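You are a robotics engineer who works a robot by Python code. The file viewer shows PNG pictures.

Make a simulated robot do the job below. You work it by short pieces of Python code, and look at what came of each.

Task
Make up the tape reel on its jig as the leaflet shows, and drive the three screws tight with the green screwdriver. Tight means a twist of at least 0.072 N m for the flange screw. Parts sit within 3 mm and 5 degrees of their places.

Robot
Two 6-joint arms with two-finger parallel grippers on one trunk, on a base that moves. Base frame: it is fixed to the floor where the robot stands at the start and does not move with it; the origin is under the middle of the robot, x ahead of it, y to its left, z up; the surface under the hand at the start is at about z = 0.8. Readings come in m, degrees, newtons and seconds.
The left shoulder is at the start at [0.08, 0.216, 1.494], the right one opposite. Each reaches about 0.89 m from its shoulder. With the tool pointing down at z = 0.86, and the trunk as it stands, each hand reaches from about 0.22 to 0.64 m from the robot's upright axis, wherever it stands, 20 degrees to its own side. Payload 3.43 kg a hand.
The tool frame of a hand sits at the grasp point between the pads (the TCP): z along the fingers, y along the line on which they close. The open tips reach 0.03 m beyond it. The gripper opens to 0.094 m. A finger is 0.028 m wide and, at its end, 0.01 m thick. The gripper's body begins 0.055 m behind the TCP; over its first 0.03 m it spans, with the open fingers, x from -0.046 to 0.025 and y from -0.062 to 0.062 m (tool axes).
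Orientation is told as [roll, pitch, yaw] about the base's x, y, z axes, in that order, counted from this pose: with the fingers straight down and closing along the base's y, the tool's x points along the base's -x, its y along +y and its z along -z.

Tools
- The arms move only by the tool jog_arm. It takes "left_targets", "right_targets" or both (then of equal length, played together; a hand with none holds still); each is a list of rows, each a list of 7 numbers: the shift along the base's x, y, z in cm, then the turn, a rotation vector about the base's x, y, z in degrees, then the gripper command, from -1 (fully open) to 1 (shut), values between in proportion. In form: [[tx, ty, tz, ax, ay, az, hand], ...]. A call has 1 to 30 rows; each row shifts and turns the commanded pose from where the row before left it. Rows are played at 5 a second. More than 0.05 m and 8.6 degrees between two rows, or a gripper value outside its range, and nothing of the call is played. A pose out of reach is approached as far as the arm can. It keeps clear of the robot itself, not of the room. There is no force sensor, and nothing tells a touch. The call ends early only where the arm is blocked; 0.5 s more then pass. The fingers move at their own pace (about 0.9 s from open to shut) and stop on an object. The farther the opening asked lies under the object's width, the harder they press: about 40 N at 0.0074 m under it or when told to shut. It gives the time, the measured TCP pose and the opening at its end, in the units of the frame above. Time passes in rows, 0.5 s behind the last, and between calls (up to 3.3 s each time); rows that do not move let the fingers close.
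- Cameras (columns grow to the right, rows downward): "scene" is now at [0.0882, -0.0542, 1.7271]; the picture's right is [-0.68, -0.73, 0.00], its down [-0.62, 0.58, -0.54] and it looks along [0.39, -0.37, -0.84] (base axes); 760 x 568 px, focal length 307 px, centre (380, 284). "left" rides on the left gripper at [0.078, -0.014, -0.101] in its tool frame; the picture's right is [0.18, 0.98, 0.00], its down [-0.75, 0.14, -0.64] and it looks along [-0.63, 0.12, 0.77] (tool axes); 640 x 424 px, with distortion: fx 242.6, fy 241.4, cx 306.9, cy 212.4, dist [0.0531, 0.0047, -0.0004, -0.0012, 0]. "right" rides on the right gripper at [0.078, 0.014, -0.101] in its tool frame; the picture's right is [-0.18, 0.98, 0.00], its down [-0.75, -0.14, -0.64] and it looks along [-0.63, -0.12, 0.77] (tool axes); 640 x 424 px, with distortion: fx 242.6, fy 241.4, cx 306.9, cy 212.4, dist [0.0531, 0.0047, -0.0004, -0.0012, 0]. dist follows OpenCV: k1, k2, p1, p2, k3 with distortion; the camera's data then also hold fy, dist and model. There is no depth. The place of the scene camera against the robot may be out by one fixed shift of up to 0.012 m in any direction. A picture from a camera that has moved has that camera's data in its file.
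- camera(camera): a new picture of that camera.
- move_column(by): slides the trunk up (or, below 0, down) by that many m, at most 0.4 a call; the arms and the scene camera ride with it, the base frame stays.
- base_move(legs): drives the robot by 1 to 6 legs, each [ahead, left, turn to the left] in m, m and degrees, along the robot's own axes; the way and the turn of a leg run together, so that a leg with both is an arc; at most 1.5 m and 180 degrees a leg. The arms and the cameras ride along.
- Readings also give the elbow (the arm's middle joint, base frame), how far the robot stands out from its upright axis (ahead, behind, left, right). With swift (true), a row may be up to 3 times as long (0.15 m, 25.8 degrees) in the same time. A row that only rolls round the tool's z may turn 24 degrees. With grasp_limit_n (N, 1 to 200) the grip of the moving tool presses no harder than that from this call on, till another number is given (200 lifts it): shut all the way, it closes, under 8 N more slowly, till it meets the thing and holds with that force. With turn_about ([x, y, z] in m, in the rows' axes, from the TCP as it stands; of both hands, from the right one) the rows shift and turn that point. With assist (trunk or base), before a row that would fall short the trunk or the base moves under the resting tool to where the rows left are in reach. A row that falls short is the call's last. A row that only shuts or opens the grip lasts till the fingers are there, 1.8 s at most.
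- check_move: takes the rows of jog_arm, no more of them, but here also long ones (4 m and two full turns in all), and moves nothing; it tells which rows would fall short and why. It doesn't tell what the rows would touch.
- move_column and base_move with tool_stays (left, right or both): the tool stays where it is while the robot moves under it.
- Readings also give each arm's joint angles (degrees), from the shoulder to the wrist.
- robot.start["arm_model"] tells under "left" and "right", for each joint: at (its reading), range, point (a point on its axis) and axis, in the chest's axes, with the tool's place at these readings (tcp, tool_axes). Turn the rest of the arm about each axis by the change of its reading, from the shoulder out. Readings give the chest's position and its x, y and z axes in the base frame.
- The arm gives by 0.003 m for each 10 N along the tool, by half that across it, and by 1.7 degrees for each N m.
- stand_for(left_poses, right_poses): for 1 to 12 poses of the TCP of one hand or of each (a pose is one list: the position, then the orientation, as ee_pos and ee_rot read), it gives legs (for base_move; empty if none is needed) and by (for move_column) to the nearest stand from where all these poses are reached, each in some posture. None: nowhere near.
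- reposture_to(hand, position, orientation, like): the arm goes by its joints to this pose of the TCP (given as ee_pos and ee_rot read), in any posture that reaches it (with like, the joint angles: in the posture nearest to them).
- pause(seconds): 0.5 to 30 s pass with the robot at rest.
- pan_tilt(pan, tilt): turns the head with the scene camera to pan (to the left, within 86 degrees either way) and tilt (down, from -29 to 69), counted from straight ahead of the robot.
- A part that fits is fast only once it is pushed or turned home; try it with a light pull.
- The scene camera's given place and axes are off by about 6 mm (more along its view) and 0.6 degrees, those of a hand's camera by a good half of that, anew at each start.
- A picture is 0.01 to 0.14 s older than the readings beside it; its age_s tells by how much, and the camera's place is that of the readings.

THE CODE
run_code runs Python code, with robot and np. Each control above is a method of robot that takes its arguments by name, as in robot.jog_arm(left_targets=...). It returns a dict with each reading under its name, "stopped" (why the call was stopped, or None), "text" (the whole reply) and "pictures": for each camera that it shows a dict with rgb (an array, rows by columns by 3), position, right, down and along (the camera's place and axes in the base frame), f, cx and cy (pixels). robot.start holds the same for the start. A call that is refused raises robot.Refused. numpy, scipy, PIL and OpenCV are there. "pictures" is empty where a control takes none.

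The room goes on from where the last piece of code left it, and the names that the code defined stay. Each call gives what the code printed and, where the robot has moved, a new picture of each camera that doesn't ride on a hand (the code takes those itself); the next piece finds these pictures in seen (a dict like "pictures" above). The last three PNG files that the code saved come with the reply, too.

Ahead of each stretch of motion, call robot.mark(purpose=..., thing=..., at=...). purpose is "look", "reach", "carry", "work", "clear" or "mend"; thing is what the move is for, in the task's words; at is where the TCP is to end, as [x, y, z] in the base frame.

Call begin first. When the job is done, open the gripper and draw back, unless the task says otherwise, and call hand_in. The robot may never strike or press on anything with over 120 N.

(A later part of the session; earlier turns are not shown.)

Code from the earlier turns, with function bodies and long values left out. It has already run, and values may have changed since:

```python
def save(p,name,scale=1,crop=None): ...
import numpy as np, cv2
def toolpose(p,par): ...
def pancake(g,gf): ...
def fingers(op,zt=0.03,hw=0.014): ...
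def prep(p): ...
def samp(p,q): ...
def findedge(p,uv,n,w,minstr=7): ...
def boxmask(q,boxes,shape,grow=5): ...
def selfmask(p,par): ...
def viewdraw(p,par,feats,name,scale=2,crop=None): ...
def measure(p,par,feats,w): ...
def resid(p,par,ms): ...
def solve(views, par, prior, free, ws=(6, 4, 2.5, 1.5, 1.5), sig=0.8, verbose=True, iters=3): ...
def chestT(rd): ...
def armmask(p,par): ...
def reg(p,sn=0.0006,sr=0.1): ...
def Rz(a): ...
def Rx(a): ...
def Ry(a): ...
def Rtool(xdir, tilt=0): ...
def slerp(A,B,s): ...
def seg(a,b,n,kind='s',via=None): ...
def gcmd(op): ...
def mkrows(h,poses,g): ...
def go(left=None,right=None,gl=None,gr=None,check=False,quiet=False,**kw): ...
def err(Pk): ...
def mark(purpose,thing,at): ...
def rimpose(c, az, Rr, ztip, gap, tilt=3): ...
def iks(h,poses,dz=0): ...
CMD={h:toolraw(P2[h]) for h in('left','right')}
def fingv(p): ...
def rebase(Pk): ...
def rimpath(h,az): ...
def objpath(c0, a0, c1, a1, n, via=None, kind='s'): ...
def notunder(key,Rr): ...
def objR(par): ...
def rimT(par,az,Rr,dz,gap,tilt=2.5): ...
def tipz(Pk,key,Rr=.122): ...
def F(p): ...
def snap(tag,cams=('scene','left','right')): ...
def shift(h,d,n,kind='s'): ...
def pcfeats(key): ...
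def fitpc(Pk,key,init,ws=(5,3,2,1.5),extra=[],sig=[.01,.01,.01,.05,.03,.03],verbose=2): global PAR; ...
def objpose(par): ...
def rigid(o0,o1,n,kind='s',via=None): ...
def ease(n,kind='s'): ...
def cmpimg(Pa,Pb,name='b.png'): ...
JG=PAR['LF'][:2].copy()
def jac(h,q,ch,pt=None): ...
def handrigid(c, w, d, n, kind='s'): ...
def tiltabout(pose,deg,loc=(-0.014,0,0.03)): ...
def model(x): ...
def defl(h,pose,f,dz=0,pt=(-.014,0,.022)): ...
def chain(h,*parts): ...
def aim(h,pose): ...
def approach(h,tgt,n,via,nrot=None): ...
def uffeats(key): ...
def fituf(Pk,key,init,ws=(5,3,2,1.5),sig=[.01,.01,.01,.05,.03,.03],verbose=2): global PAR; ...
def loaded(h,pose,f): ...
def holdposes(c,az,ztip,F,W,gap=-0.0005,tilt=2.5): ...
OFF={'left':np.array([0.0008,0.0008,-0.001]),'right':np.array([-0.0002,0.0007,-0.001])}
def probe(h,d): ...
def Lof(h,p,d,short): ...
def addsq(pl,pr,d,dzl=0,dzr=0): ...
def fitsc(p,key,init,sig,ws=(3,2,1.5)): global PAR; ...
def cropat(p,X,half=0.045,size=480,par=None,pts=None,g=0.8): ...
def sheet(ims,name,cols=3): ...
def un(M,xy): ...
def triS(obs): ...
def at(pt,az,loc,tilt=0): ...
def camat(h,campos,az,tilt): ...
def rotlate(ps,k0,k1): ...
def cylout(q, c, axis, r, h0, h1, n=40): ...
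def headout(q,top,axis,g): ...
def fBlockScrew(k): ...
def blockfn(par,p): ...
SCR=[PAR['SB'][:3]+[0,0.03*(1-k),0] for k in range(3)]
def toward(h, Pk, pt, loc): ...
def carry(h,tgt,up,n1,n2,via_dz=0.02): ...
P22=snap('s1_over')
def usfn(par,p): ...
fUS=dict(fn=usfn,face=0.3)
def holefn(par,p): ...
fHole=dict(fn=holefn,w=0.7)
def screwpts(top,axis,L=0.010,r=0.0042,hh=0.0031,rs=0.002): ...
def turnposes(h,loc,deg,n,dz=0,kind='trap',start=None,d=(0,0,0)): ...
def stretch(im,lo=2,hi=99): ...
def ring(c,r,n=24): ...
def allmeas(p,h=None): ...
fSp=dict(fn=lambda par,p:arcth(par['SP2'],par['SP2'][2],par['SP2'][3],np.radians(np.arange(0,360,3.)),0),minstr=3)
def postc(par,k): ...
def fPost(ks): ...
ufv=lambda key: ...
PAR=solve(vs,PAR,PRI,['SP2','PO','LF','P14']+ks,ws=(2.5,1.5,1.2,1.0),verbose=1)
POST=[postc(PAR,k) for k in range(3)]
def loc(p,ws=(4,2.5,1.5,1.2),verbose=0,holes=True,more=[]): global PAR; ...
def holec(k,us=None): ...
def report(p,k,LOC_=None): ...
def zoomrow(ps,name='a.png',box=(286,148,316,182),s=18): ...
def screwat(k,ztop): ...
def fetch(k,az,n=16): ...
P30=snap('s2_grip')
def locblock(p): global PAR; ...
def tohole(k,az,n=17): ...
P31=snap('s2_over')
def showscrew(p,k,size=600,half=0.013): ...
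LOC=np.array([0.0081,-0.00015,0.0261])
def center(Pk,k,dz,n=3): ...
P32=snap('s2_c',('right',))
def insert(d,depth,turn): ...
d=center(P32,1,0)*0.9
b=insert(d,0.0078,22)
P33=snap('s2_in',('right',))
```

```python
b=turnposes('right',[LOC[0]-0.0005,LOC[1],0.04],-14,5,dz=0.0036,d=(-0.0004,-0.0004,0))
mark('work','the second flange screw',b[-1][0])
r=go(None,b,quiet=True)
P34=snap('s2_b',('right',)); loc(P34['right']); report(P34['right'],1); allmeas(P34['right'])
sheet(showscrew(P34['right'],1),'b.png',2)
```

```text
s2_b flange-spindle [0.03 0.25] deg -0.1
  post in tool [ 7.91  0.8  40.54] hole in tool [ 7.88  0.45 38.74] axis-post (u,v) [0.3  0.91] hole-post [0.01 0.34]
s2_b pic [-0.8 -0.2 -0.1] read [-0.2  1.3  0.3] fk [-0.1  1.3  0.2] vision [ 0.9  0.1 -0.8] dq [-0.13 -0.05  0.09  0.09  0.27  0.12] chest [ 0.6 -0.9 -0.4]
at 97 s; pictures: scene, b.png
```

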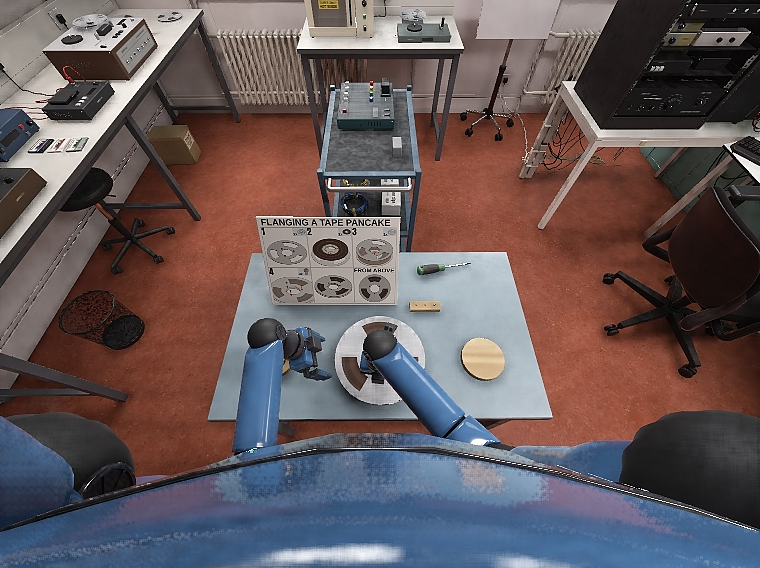

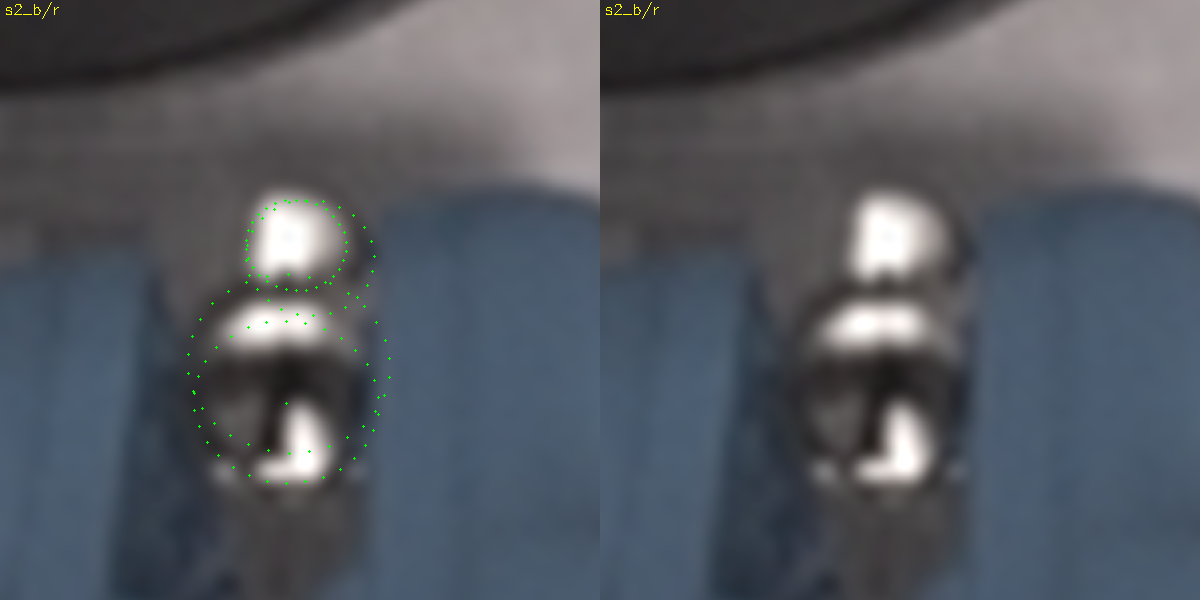

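```python
b=turnposes('right',[LOC[0]-0.0005,LOC[1],0.04],8,4,dz=-0.0003,d=(-0.0003,-0.0009,0))
r=go(None,b,quiet=True)
P35=snap('s2_d',('right',)); loc(P35['right']); report(P35['right'],1); allmeas(P35['right'])
sheet(showscrew(P35['right'],1),'b.png',2)
```

```text
s2_d flange-spindle [0.12 0.21] deg 0.02
  post in tool [ 7.97 -0.73 39.45] hole in tool [ 8.07 -0.94 37.65] axis-post (u,v) [ 0.15 -0.58] hole-post [0.1 0.2]
s2_d pic [-0.4 -0.4 -1.7] read [ 0.7 -0.3 -0.8] fk [-0.3  0.8 -0.2] vision [ 1.1 -0.7 -1.6] dq [ 0.05 -0.12  0.1   0.29  0.33 -0.25] chest [-0.6  0.3 -1. ]
at 98 s; pictures: scene, b.png
```

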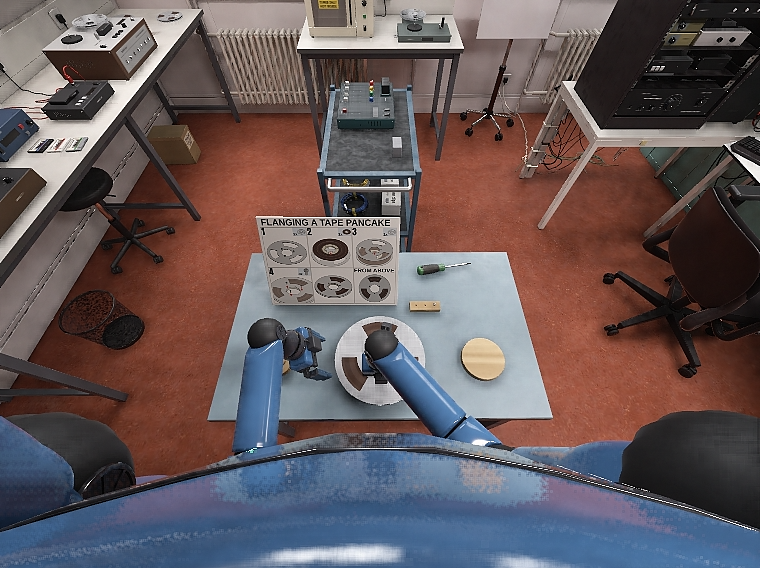

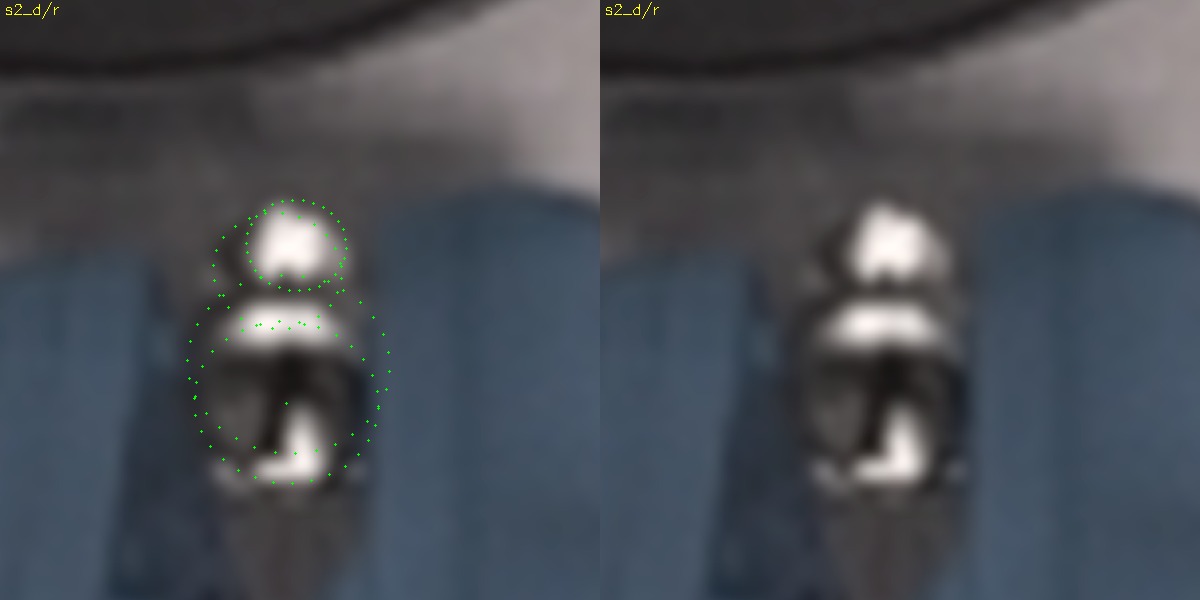

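```python
import inspect
ps=insert([-0.0001,0.0004],0.0038,-12)
mark('work','screw',ps[-1][0])
r=go(right=ps)
P36=snap('P36',('left','right'))
loc(P36['right']); report(P36['right'],1); allmeas(P36['right'])
P36['left']['US']=P36['right']['US']
pp,M=toolpose(P36['right'],PAR)
c=pp+M@[0.0074,0,0.034]
sheet([cropat(P36['right'],c,0.02,600,g=0.9)[0],cropat(P36['left'],c,0.02,600,g=0.9)[0]],'a.png',2)
```

```text
left t 100.3 read-cmd mm [1.4 0.2 0.7] deg [-0.05  0.18  0.23] open 0.0938 q [3.9, -13.7, 0.0, 107.1, 21.7, -89.1, -78.2]
right t 100.3 read-cmd mm [0.5 0.2 0.2] deg [ 0.29 -0.06  0.1 ] open 0.0078 q [-39.0, -2.5, 0.0, 88.4, 0.3, -85.6, -130.3]
P36 flange-spindle [-0.34  0.21] deg -0.18
  post in tool [ 8.45 -0.69 36.03] hole in tool [ 8.02 -0.99 34.22] axis-post (u,v) [-0.45 -0.45] hole-post [-0.36  0.36]
P36 pic [-1.  -1.7 -1. ] read [0.5 0.2 0.2] fk [0.5 0.9 0.8] vision [ 0.6 -0.8 -0.9] dq [ 0.11 -0.04  0.19  0.29  0.16 -0.31] chest [-0.6 -0.3 -0.3]
at 100 s; pictures: scene, a.png
```

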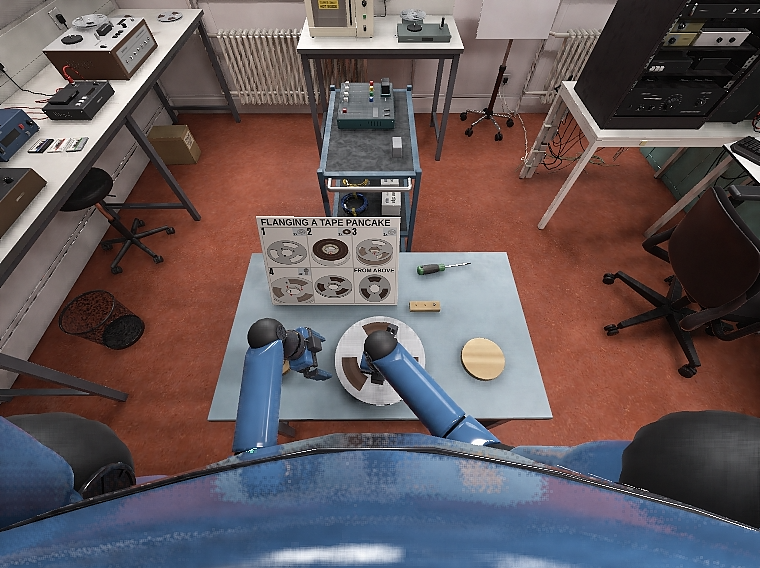

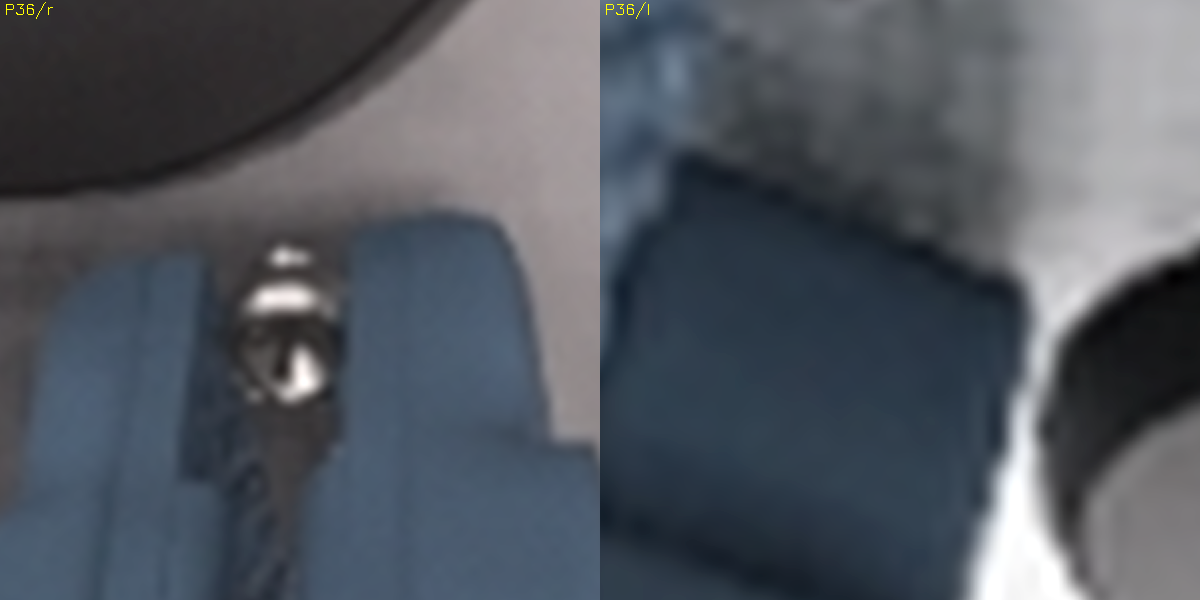

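```python
ps=chain('right',([0,0,0.0015],3,'lin'),([0,0,0.024],4,'s'))
mark('clear','screw',ps[-1][0])
r=go(right=ps,gr=[gcmd(0.016)]*4+[gcmd(0.024)]*3)
P37=snap('P37',('left','right'))
loc(P37['right']); allmeas(P37['right'])
ims=[]
for h in('right','left'):
    for k in (1,0):
        c=np.array([*POST[k][:2],0.834])
        ims.append(cropat(P37[h],c,0.014,400,pts=screwat(k,0.838),g=0.9)[0]); ims.append(cropat(P37[h],c,0.014,400,g=0.9)[0])
sheet(ims,'a.png',4)
```

```text
left t 102.5 read-cmd mm [1.4 0.1 0.7] deg [-0.05  0.18  0.23] open 0.0938 q [3.9, -13.7, 0.0, 107.1, 21.7, -89.1, -78.2]
right t 102.5 read-cmd mm [-1.5 -0.5 -1.9] deg [0.31 0.04 0.1 ] open 0.0238 q [-39.0, -3.2, 0.0, 93.5, 0.3, -90.2, -130.2]
P37 flange-spindle [-0.33  0.01] deg -0.14
P37 pic [-1.1  0.7 -2.3] read [-1.5 -0.5 -1.9] fk [-0.7 -0.  -0.7] vision [ 0.2 -1.1 -1.7] dq [ 0.11 -0.14  0.02  0.29  0.22 -0.21] chest [-0.5 -0.4 -0.3]
at 103 s; pictures: scene, a.png
```

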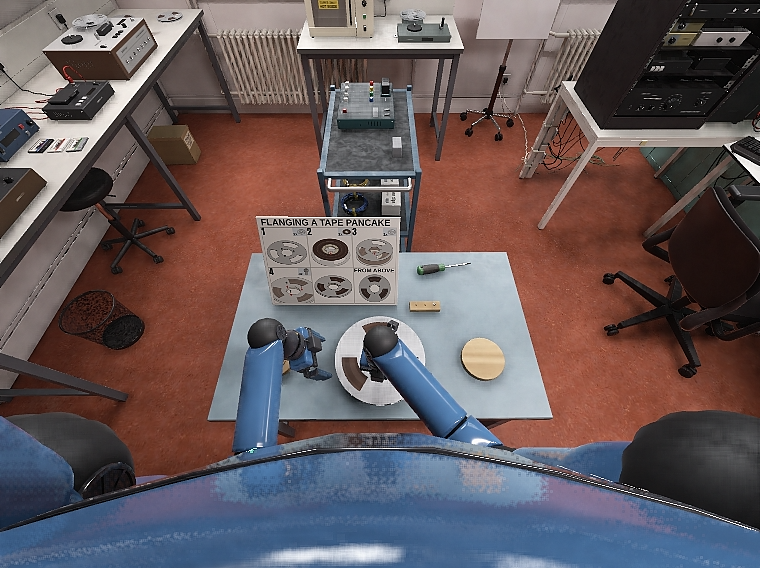

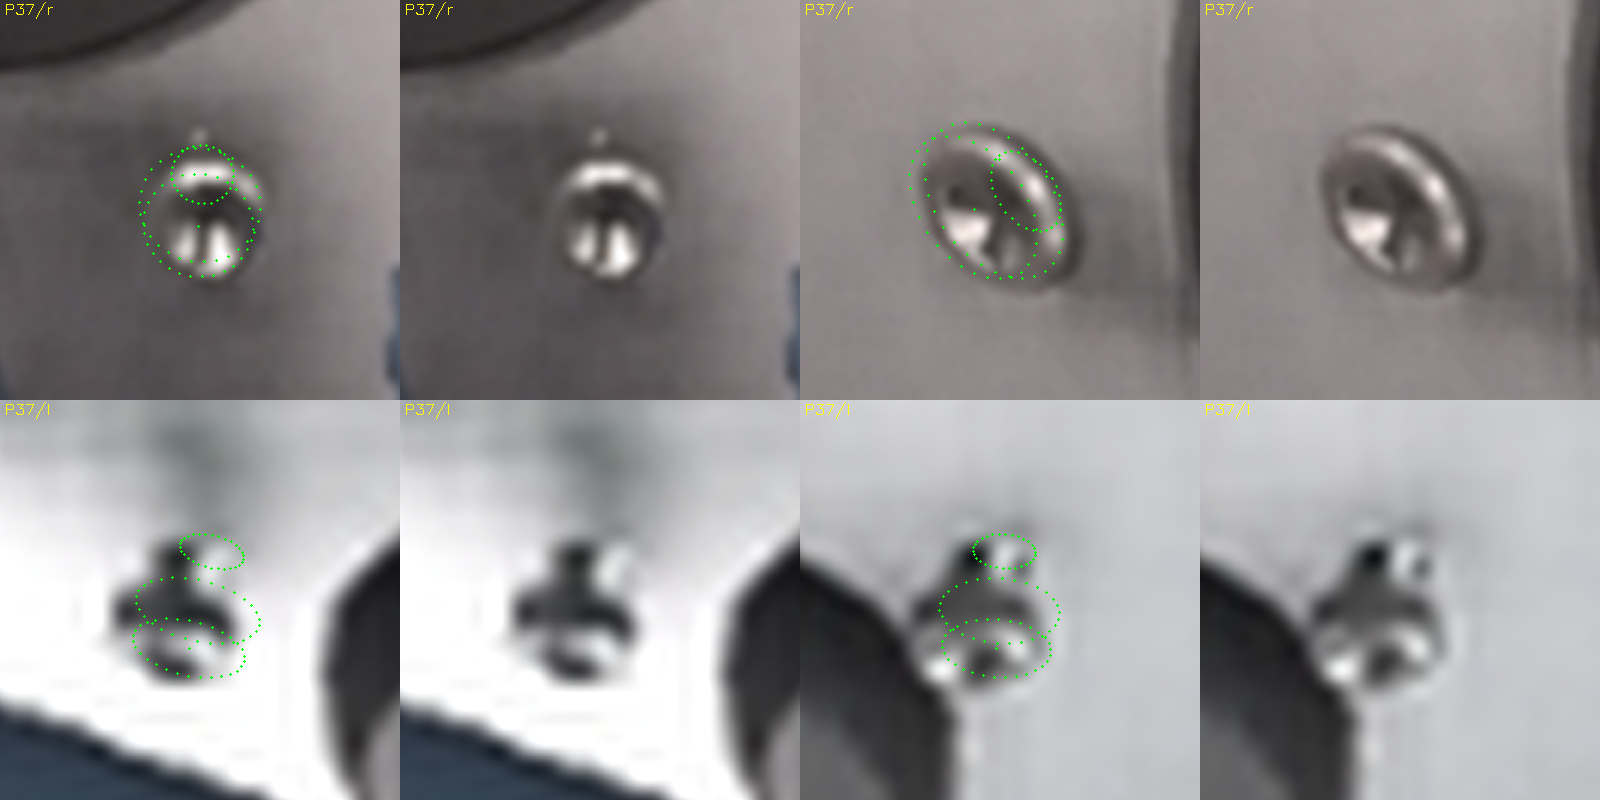

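```python
ps,gs=fetch(2,-120,24)
print()
go(right=ps,gr=gs,check=True)
iks('right',[ps[-1],at([*POST[2][:2],0.8297],-228,(0.0081,0,0.0432))])
print(PAR['he_right'],PAR['he_left'])
```

```text
[-0.5  0.3 14. ] [-0.1  0.1 10.2] [-0.   0.   6.8] [-0.  0.  4.] [-0.   0.   1.8] [-0.   0.   0.5] [0. 0. 0.] 
max step [(np.float64(3.4), np.float64(8.34), 25)]
every row is in reach
right [ 0.82  -0.566  0.852] [ -4  31   0  38   0 -70 -56] 0.0
right [ 0.665 -0.442  0.873] [-25   5   0  81   0 -86  73] 0.0
[ 5.91608273e-06  3.72300492e-03  3.27201690e-03  1.04528177e-02  4.65577046e-03 -7.26480770e-05] [-0.0031928  -0.00134692  0.00146142  0.00294592 -0.0035773   0.00058785]
at 103 s; pictures: scene
```

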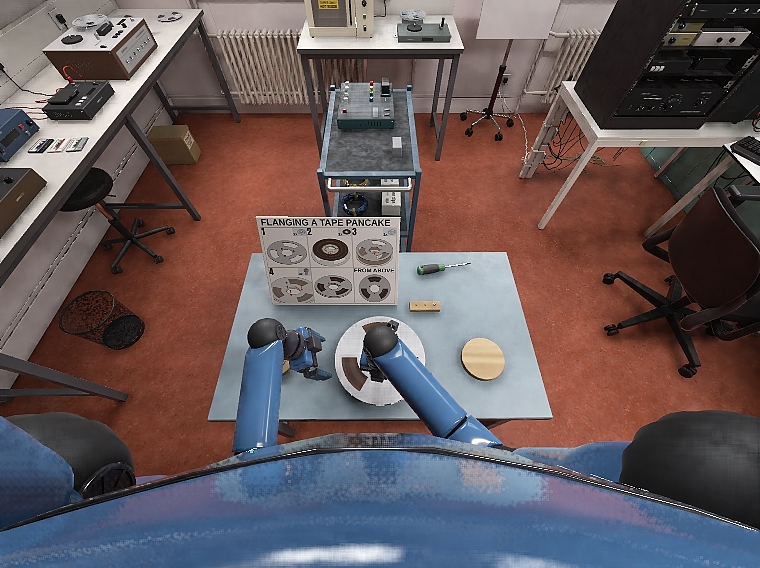

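```python
mark('reach','screw',ps[-1][0])
r=go(right=ps,gr=gs,grasp_limit_n=15)
P38=snap('P38')
locblock(P38['right'])
pp,M=toolpose(P38['right'],PAR); print('head top in tool',np.round((SCR[2]-pp)@M*1000,2))
zoomrow([P38['right'],P36['right'],P35['right']])
save(P38['right'],'b.png',2)
```

```text
left t 109.0 read-cmd mm [1.4 0.1 0.7] deg [-0.05  0.18  0.23] open 0.0938 q [3.9, -13.7, 0.0, 107.1, 21.7, -89.1, -78.2]
right t 109.0 read-cmd mm [ 0.3  0.5 -1.6] deg [ 0.11 -0.41  0.1 ] open 0.008 q [-4.5, 30.6, 0.0, 39.4, 0.1, -69.5, -55.7]
P38 pic [-0.5  0.4 -2. ] read [ 0.3  0.5 -1.6] fk [0.4 1.1 0.4] vision [-1.4 -0.5 -1.4] dq [-0.09 -0.47  0.9   0.1   0.08 -0.01] chest [-0.4 -0.5 -0.3]
head top in tool [ 8.53 -0.7  26.16]
at 109 s; pictures: scene, a.png, b.png
```

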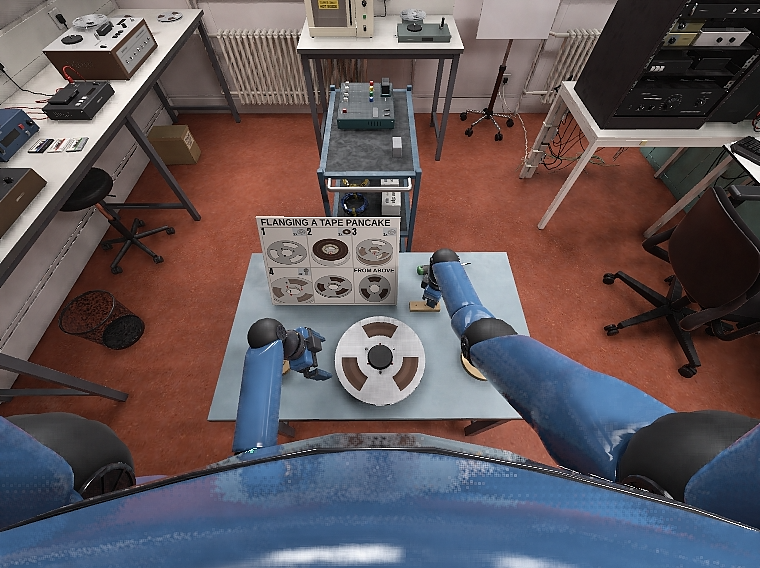

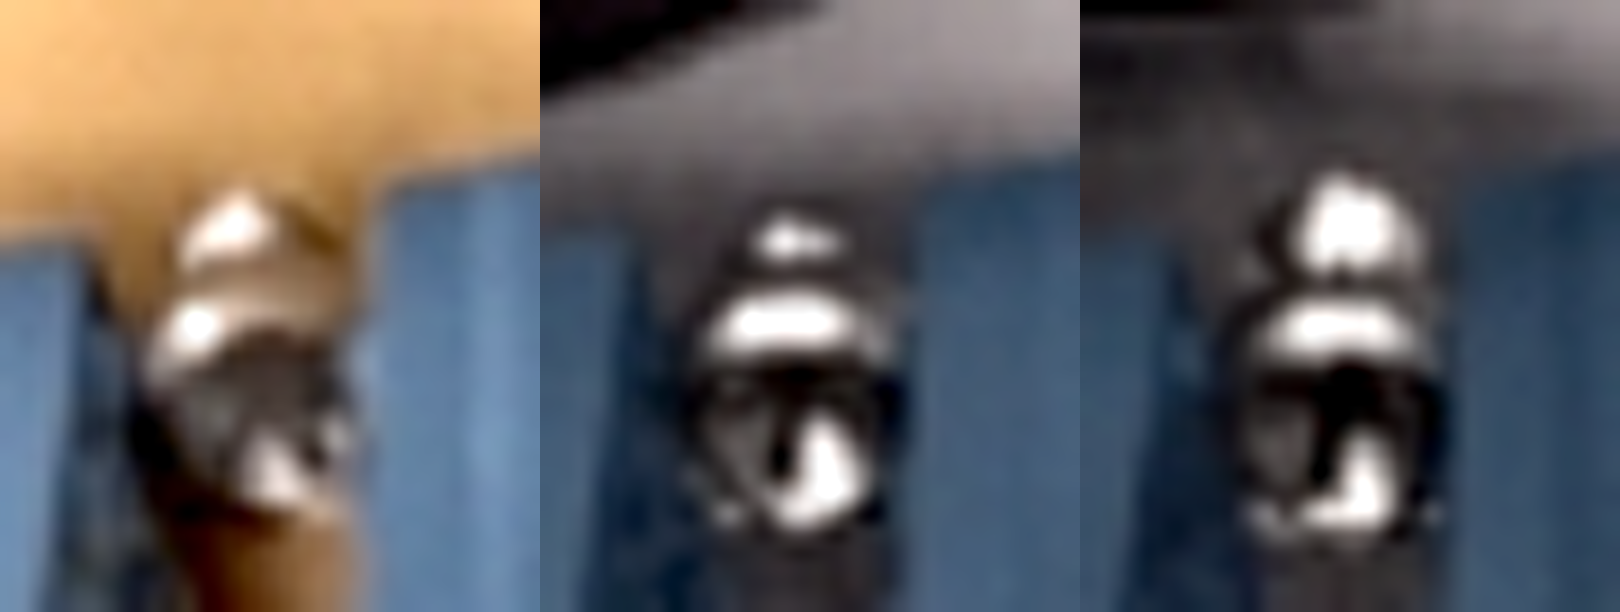

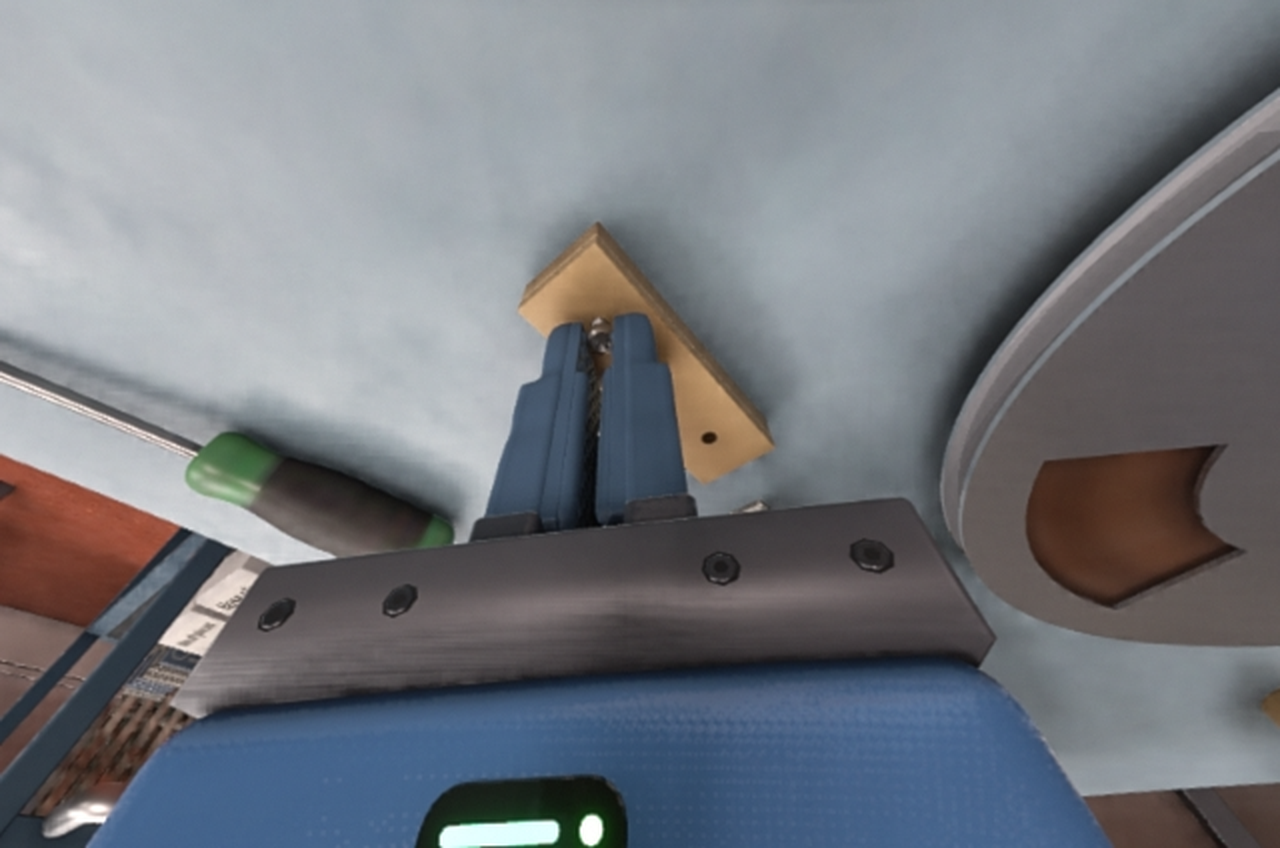

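```python
LOC=np.array([0.0085,-0.00015,0.0261]); OFF['right']=np.array([-0.0011,0.0,-0.0019])
ps=tohole(2,-228,24); print()
go(right=ps,check=True)
mark('carry','screw',ps[-1][0])
r=go(right=ps)
P39=snap('P39')
loc(P39['right']); report(P39['right'],2); allmeas(P39['right'])
zoomrow([P38['right'],P39['right'],P35['right']])
save(P39['right'],'b.png',2)
```

```text
[255 828] [254 830] [251 834] [245 838] [234 843] [219 848] [199 852] [175 856] [151 859] [127 861] [105 861] [ 87 861] [ 73 860] [ 63 858] [ 57 856] [ 53 853] [ 51 849] [ 50 846] [ 49 843] [ 49 840] [ 49 837] [ 49 835] [ 49 834] [ 49 834] 
max step [(np.float64(2.4), np.float64(8.26), 27)]
every row is in reach
left t 114.9 read-cmd mm [1.5 0.1 0.7] deg [-0.05  0.18  0.23] open 0.0938 q [3.9, -13.7, 0.0, 107.1, 21.7, -89.1, -78.2]
right t 114.9 read-cmd mm [-0.5  0.5 -0.8] deg [-0.28  0.01 -0.  ] open 0.008 q [-25.3, 5.2, 0.0, 81.1, -0.3, -86.6, 73.2]
P39 flange-spindle [-0.69  0.41] deg -0.17
  post in tool [ 8.01 -0.49 45.18] hole in tool [ 8.68 -0.76 43.37] axis-post (u,v) [-0.06  0.62] hole-post [-0.65  0.33]
P39 pic [-0.7 -1.6 -1.2] read [-0.5  0.5 -0.8] fk [-1.2  0.4 -0.9] vision [-1.1  0.8 -1.7] dq [-0.29  0.04 -0.21 -0.31 -0.12  0.29] chest [-0.4 -0.4 -0.3]
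at 115 s; pictures: scene, a.png, b.png
```

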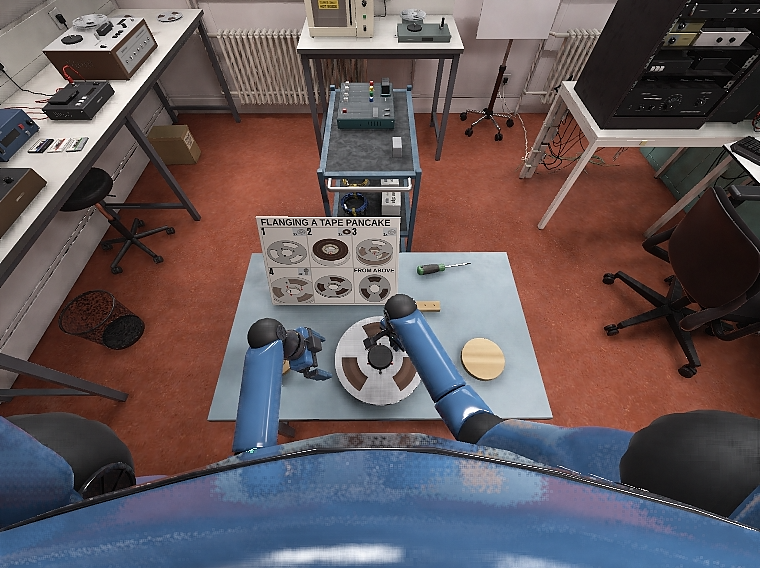

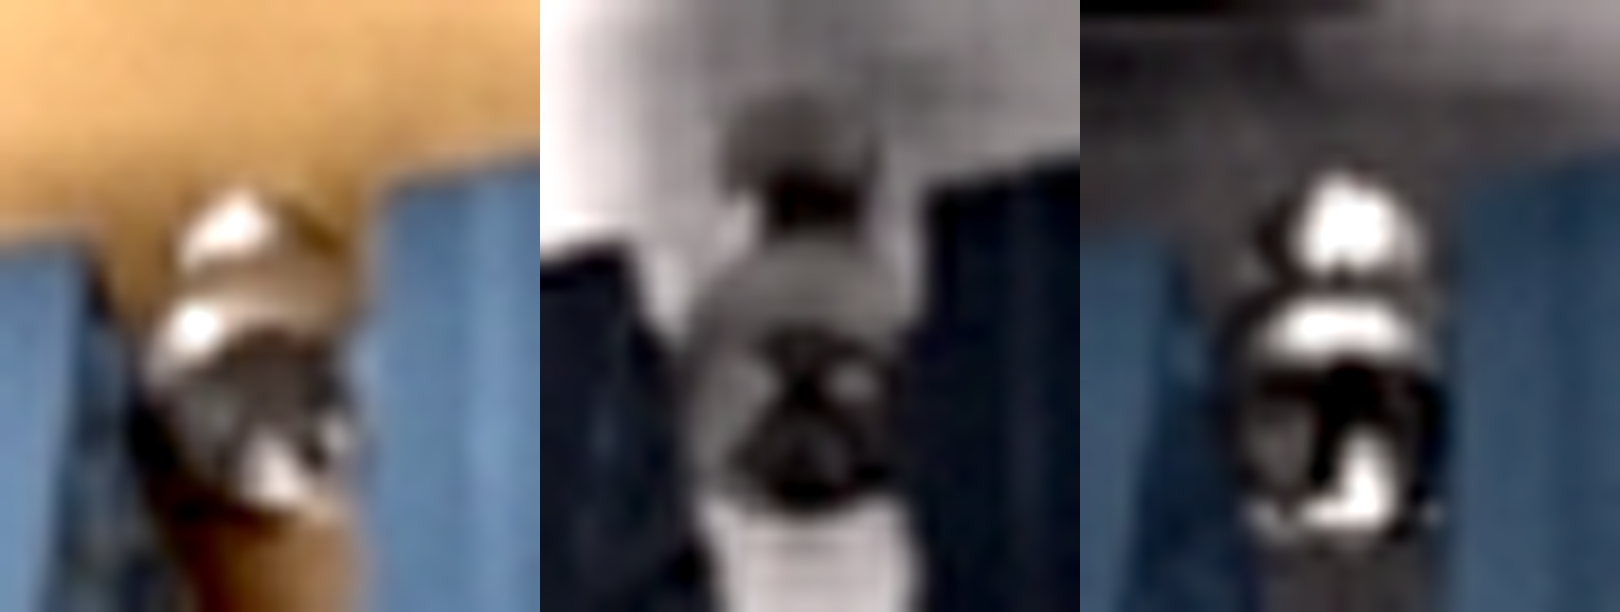

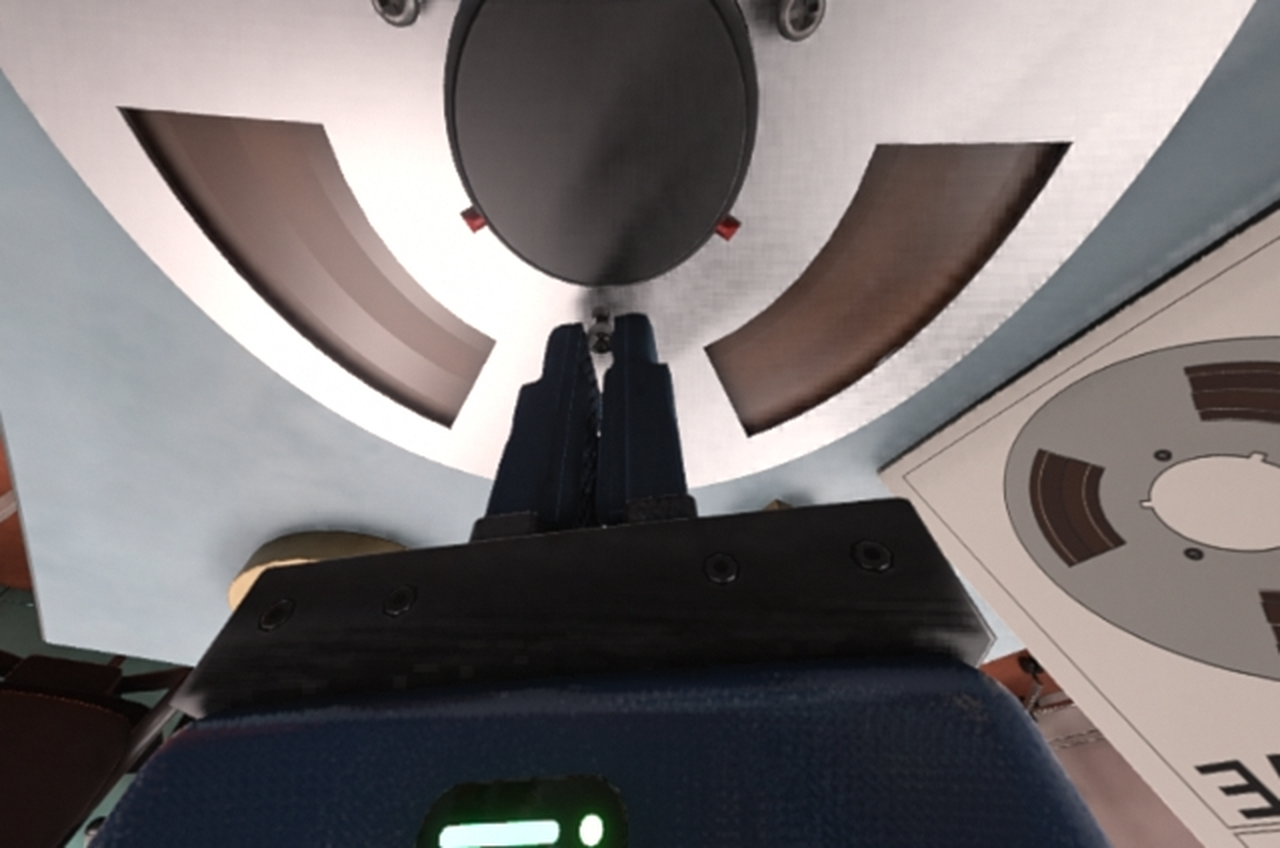

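```python
ps=chain('right',([0.0002,-0.0003,-0.0058],6,'s'))
mark('carry','screw',ps[-1][0])
r=go(right=ps)
P40=snap('P40',('left','right'))
loc(P40['right']); report(P40['right'],2); allmeas(P40['right'])
zoomrow([P39['right'],P40['right'],P35['right']])
```

```text
left t 116.2 read-cmd mm [1.2 0.2 0.8] deg [-0.05  0.18  0.23] open 0.0938 q [3.9, -13.7, 0.0, 107.1, 21.7, -89.1, -78.2]
right t 116.2 read-cmd mm [-0.2  0.4  0.5] deg [-0.28  0.01 -0.  ] open 0.008 q [-25.1, 5.4, 0.0, 80.1, -0.2, -85.6, 73.1]
P40 flange-spindle [-1.06 -0.32] deg -0.08
  post in tool [ 8.41  0.28 40.75] hole in tool [ 8.77 -0.68 38.94] axis-post (u,v) [-0.37 -0.21] hole-post [-0.95 -0.37]
P40 pic [-1.4 -1.9 -1.3] read [-0.2  0.4  0.5] fk [0.  0.3 0.8] vision [-1.6  0.2 -0.3] dq [-0.14  0.05  0.08 -0.21 -0.22  0.24] chest [-0.9 -0.3 -0.2]
at 116 s; pictures: scene, a.png
```

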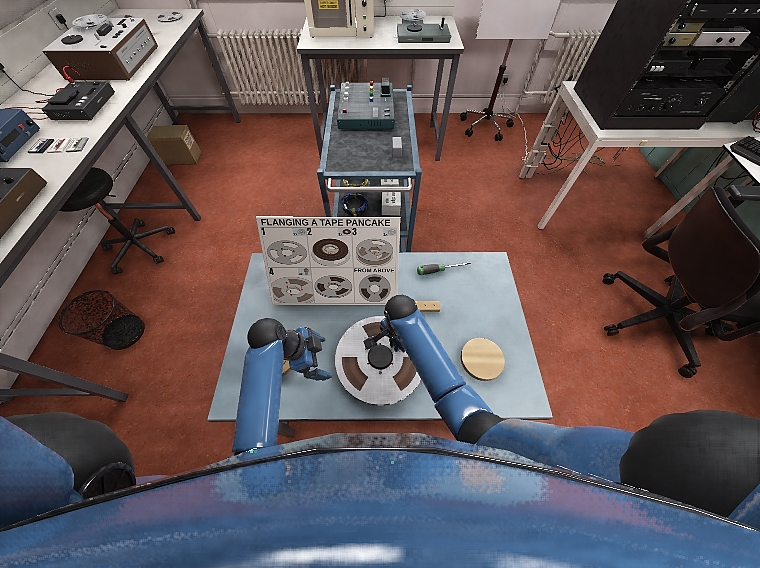

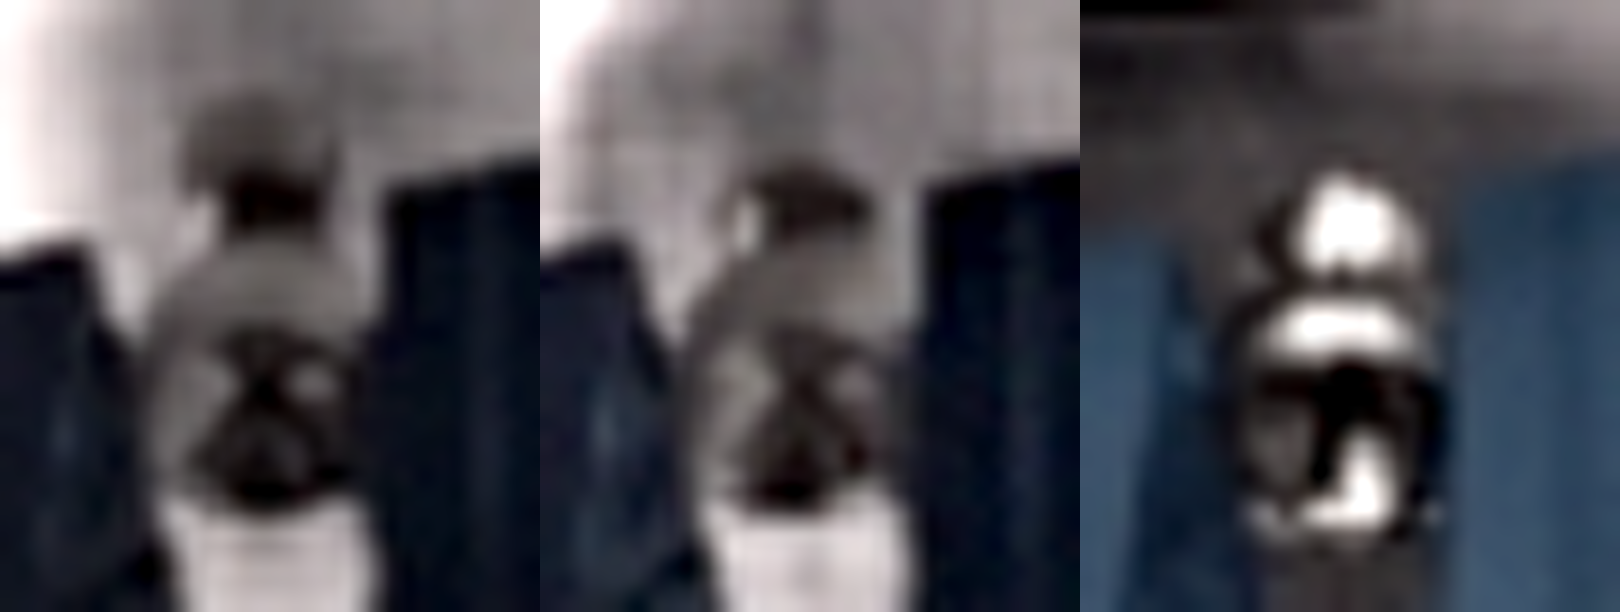

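```python
PAR['US']=P40['right']['US']
viewdraw(P40['right'],PAR,[fUS,fSp,fHole],'a.png',scale=4,crop=(150,0,450,230))
PAR['US']=P39['right']['US']
viewdraw(P39['right'],PAR,[fUS,fSp,fHole],'b.png',scale=4,crop=(150,0,450,230))
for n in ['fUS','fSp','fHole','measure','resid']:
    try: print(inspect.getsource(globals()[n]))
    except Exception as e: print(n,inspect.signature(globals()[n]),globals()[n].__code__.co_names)
```

```text
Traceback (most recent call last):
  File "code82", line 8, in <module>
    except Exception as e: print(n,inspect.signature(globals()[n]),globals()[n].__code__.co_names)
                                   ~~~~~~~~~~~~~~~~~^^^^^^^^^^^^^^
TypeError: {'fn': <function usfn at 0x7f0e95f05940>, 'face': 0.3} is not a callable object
at 116 s; pictures: a.png, b.png
```

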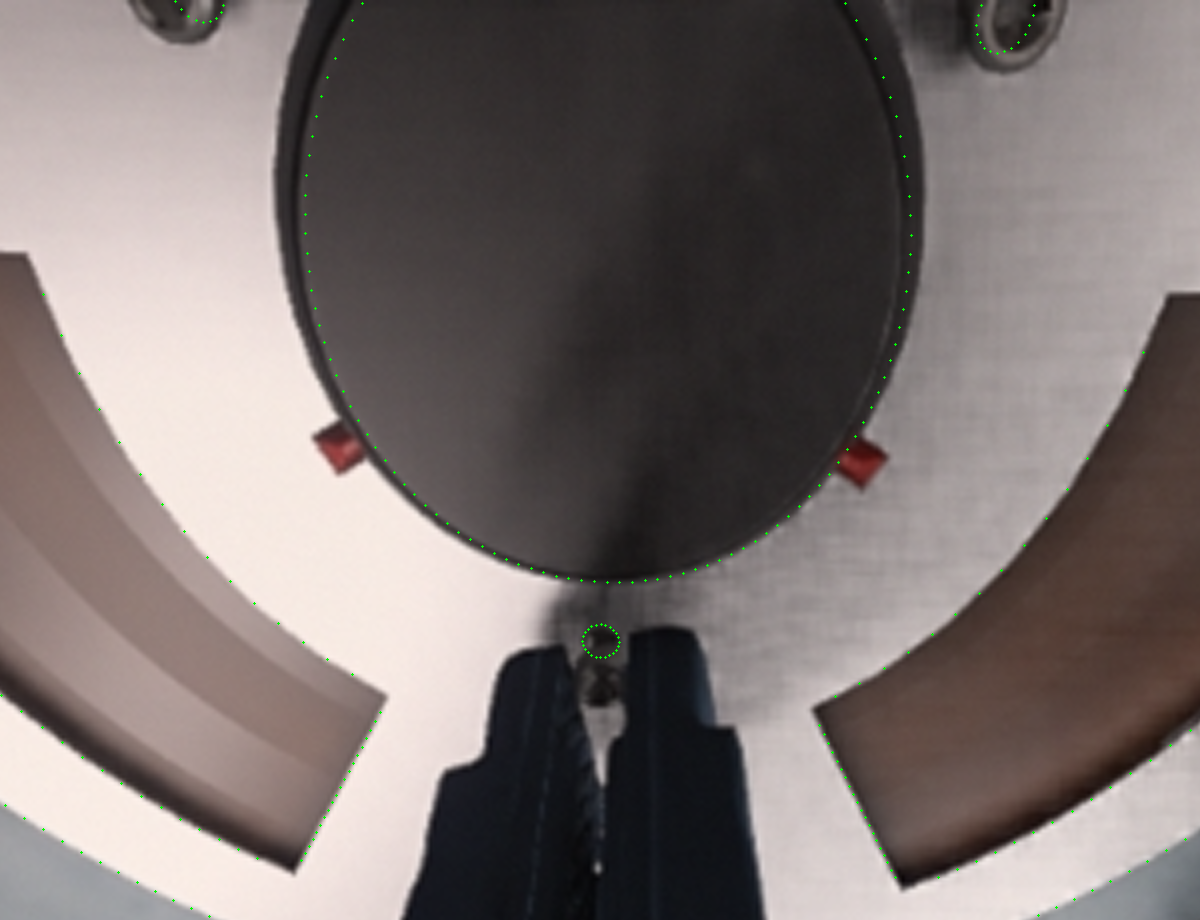

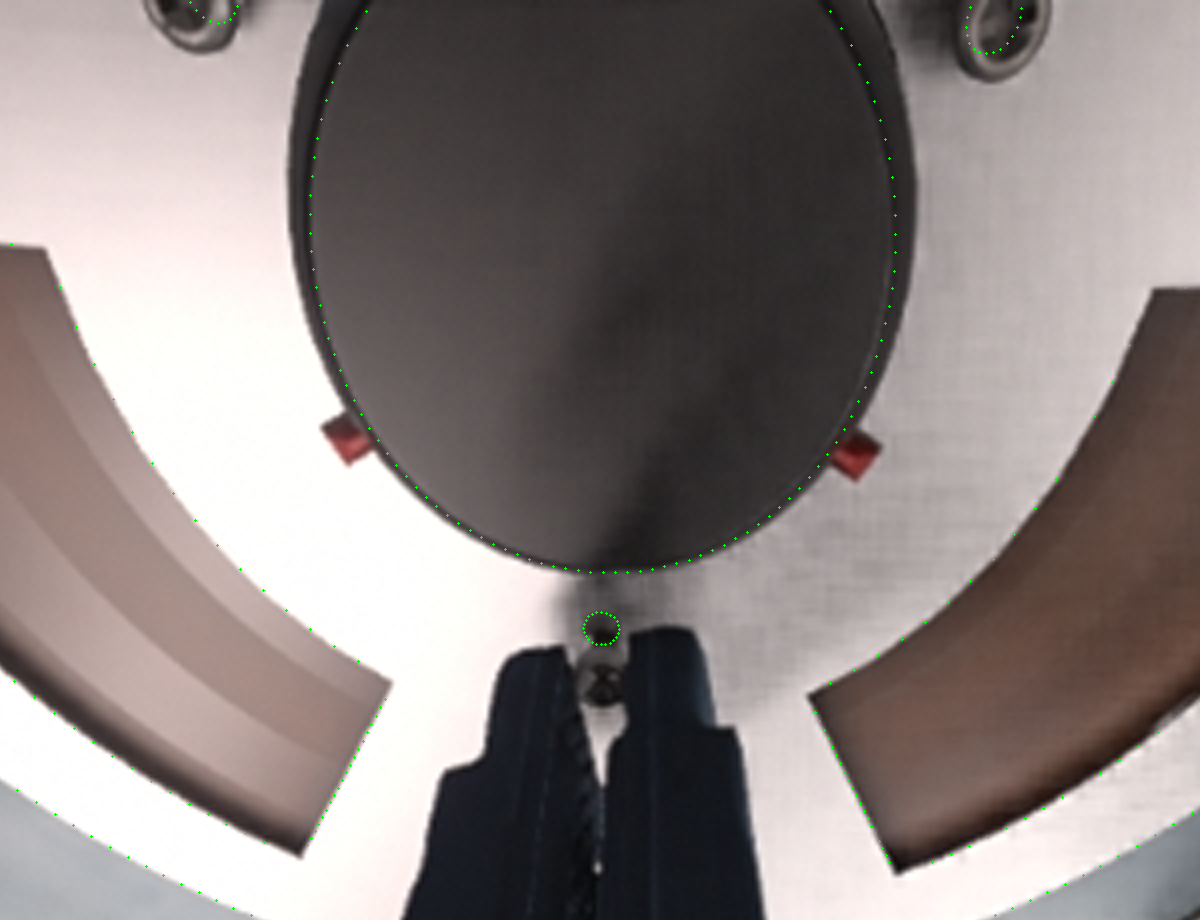

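```python
PAR['US']=P40['right']['US']
ims=[]
for p in (P39['right'],P40['right']): ims+=showscrew(p,2,500,0.009)
pp,M=toolpose(P40['right'],PAR)
c=pp+M@[0.0085,0,0.034]
ims+=[cropat(P40['left'],c,0.02,500,g=0.9)[0],cropat(P39['left'],c,0.02,500,g=0.9)[0]]
sheet(ims,'a.png',3)
```

```text
at 116 s; pictures: a.png
```

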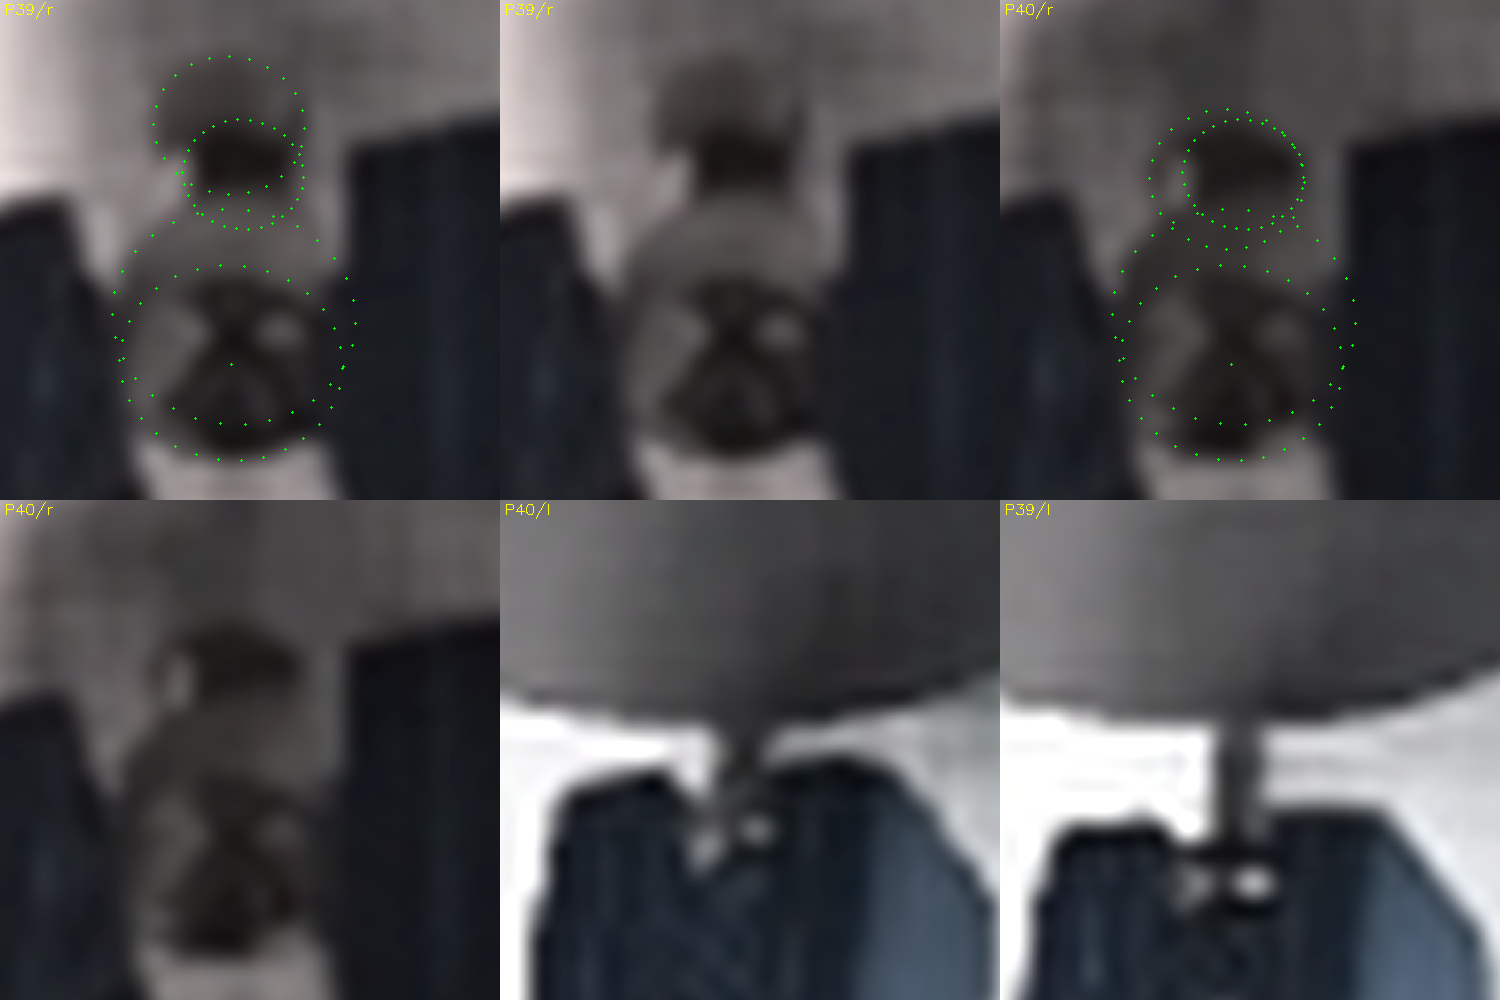

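```python
Mx=CMD['right'][1]
d=Mx@np.array([-0.0007,-0.0001,0]); print(d)
ps=turnposes('right',[LOC[0],LOC[1],0.04],-10,6,dz=0.0,d=d)
mark('work','screw',ps[-1][0])
r=go(right=ps)
P41=snap('P41',('left','right'))
loc(P41['right']); report(P41['right'],2); allmeas(P41['right'])
sheet(showscrew(P41['right'],2,500,0.009),'a.png',2)
```

```text
[ 0.00039408 -0.00058711  0.        ]
left t 117.9 read-cmd mm [1.3 0.2 0.7] deg [-0.05  0.18  0.23] open 0.0938 q [3.9, -13.7, 0.0, 107.1, 21.7, -89.1, -78.2]
right t 117.9 read-cmd mm [-1.8  0.3  0.3] deg [-0.07  0.31  0.  ] open 0.008 q [-24.9, 5.4, 0.0, 80.0, 0.1, -85.7, 82.8]
P41 flange-spindle [-0.07  0.11] deg -0.1
  post in tool [ 8.16 -0.48 39.65] hole in tool [ 8.19 -0.44 37.84] axis-post (u,v) [0.11 0.47] hole-post [0.03 0.06]
P41 pic [-0.7 -0.6 -1.3] read [-1.8  0.3  0.3] fk [0.1 1.2 0.2] vision [-1.3  1.4 -1.5] dq [-0.1   0.27 -0.29  0.09 -0.27  0.1 ] chest [-0.8 -0.2 -0.3]
at 118 s; pictures: scene, a.png
```

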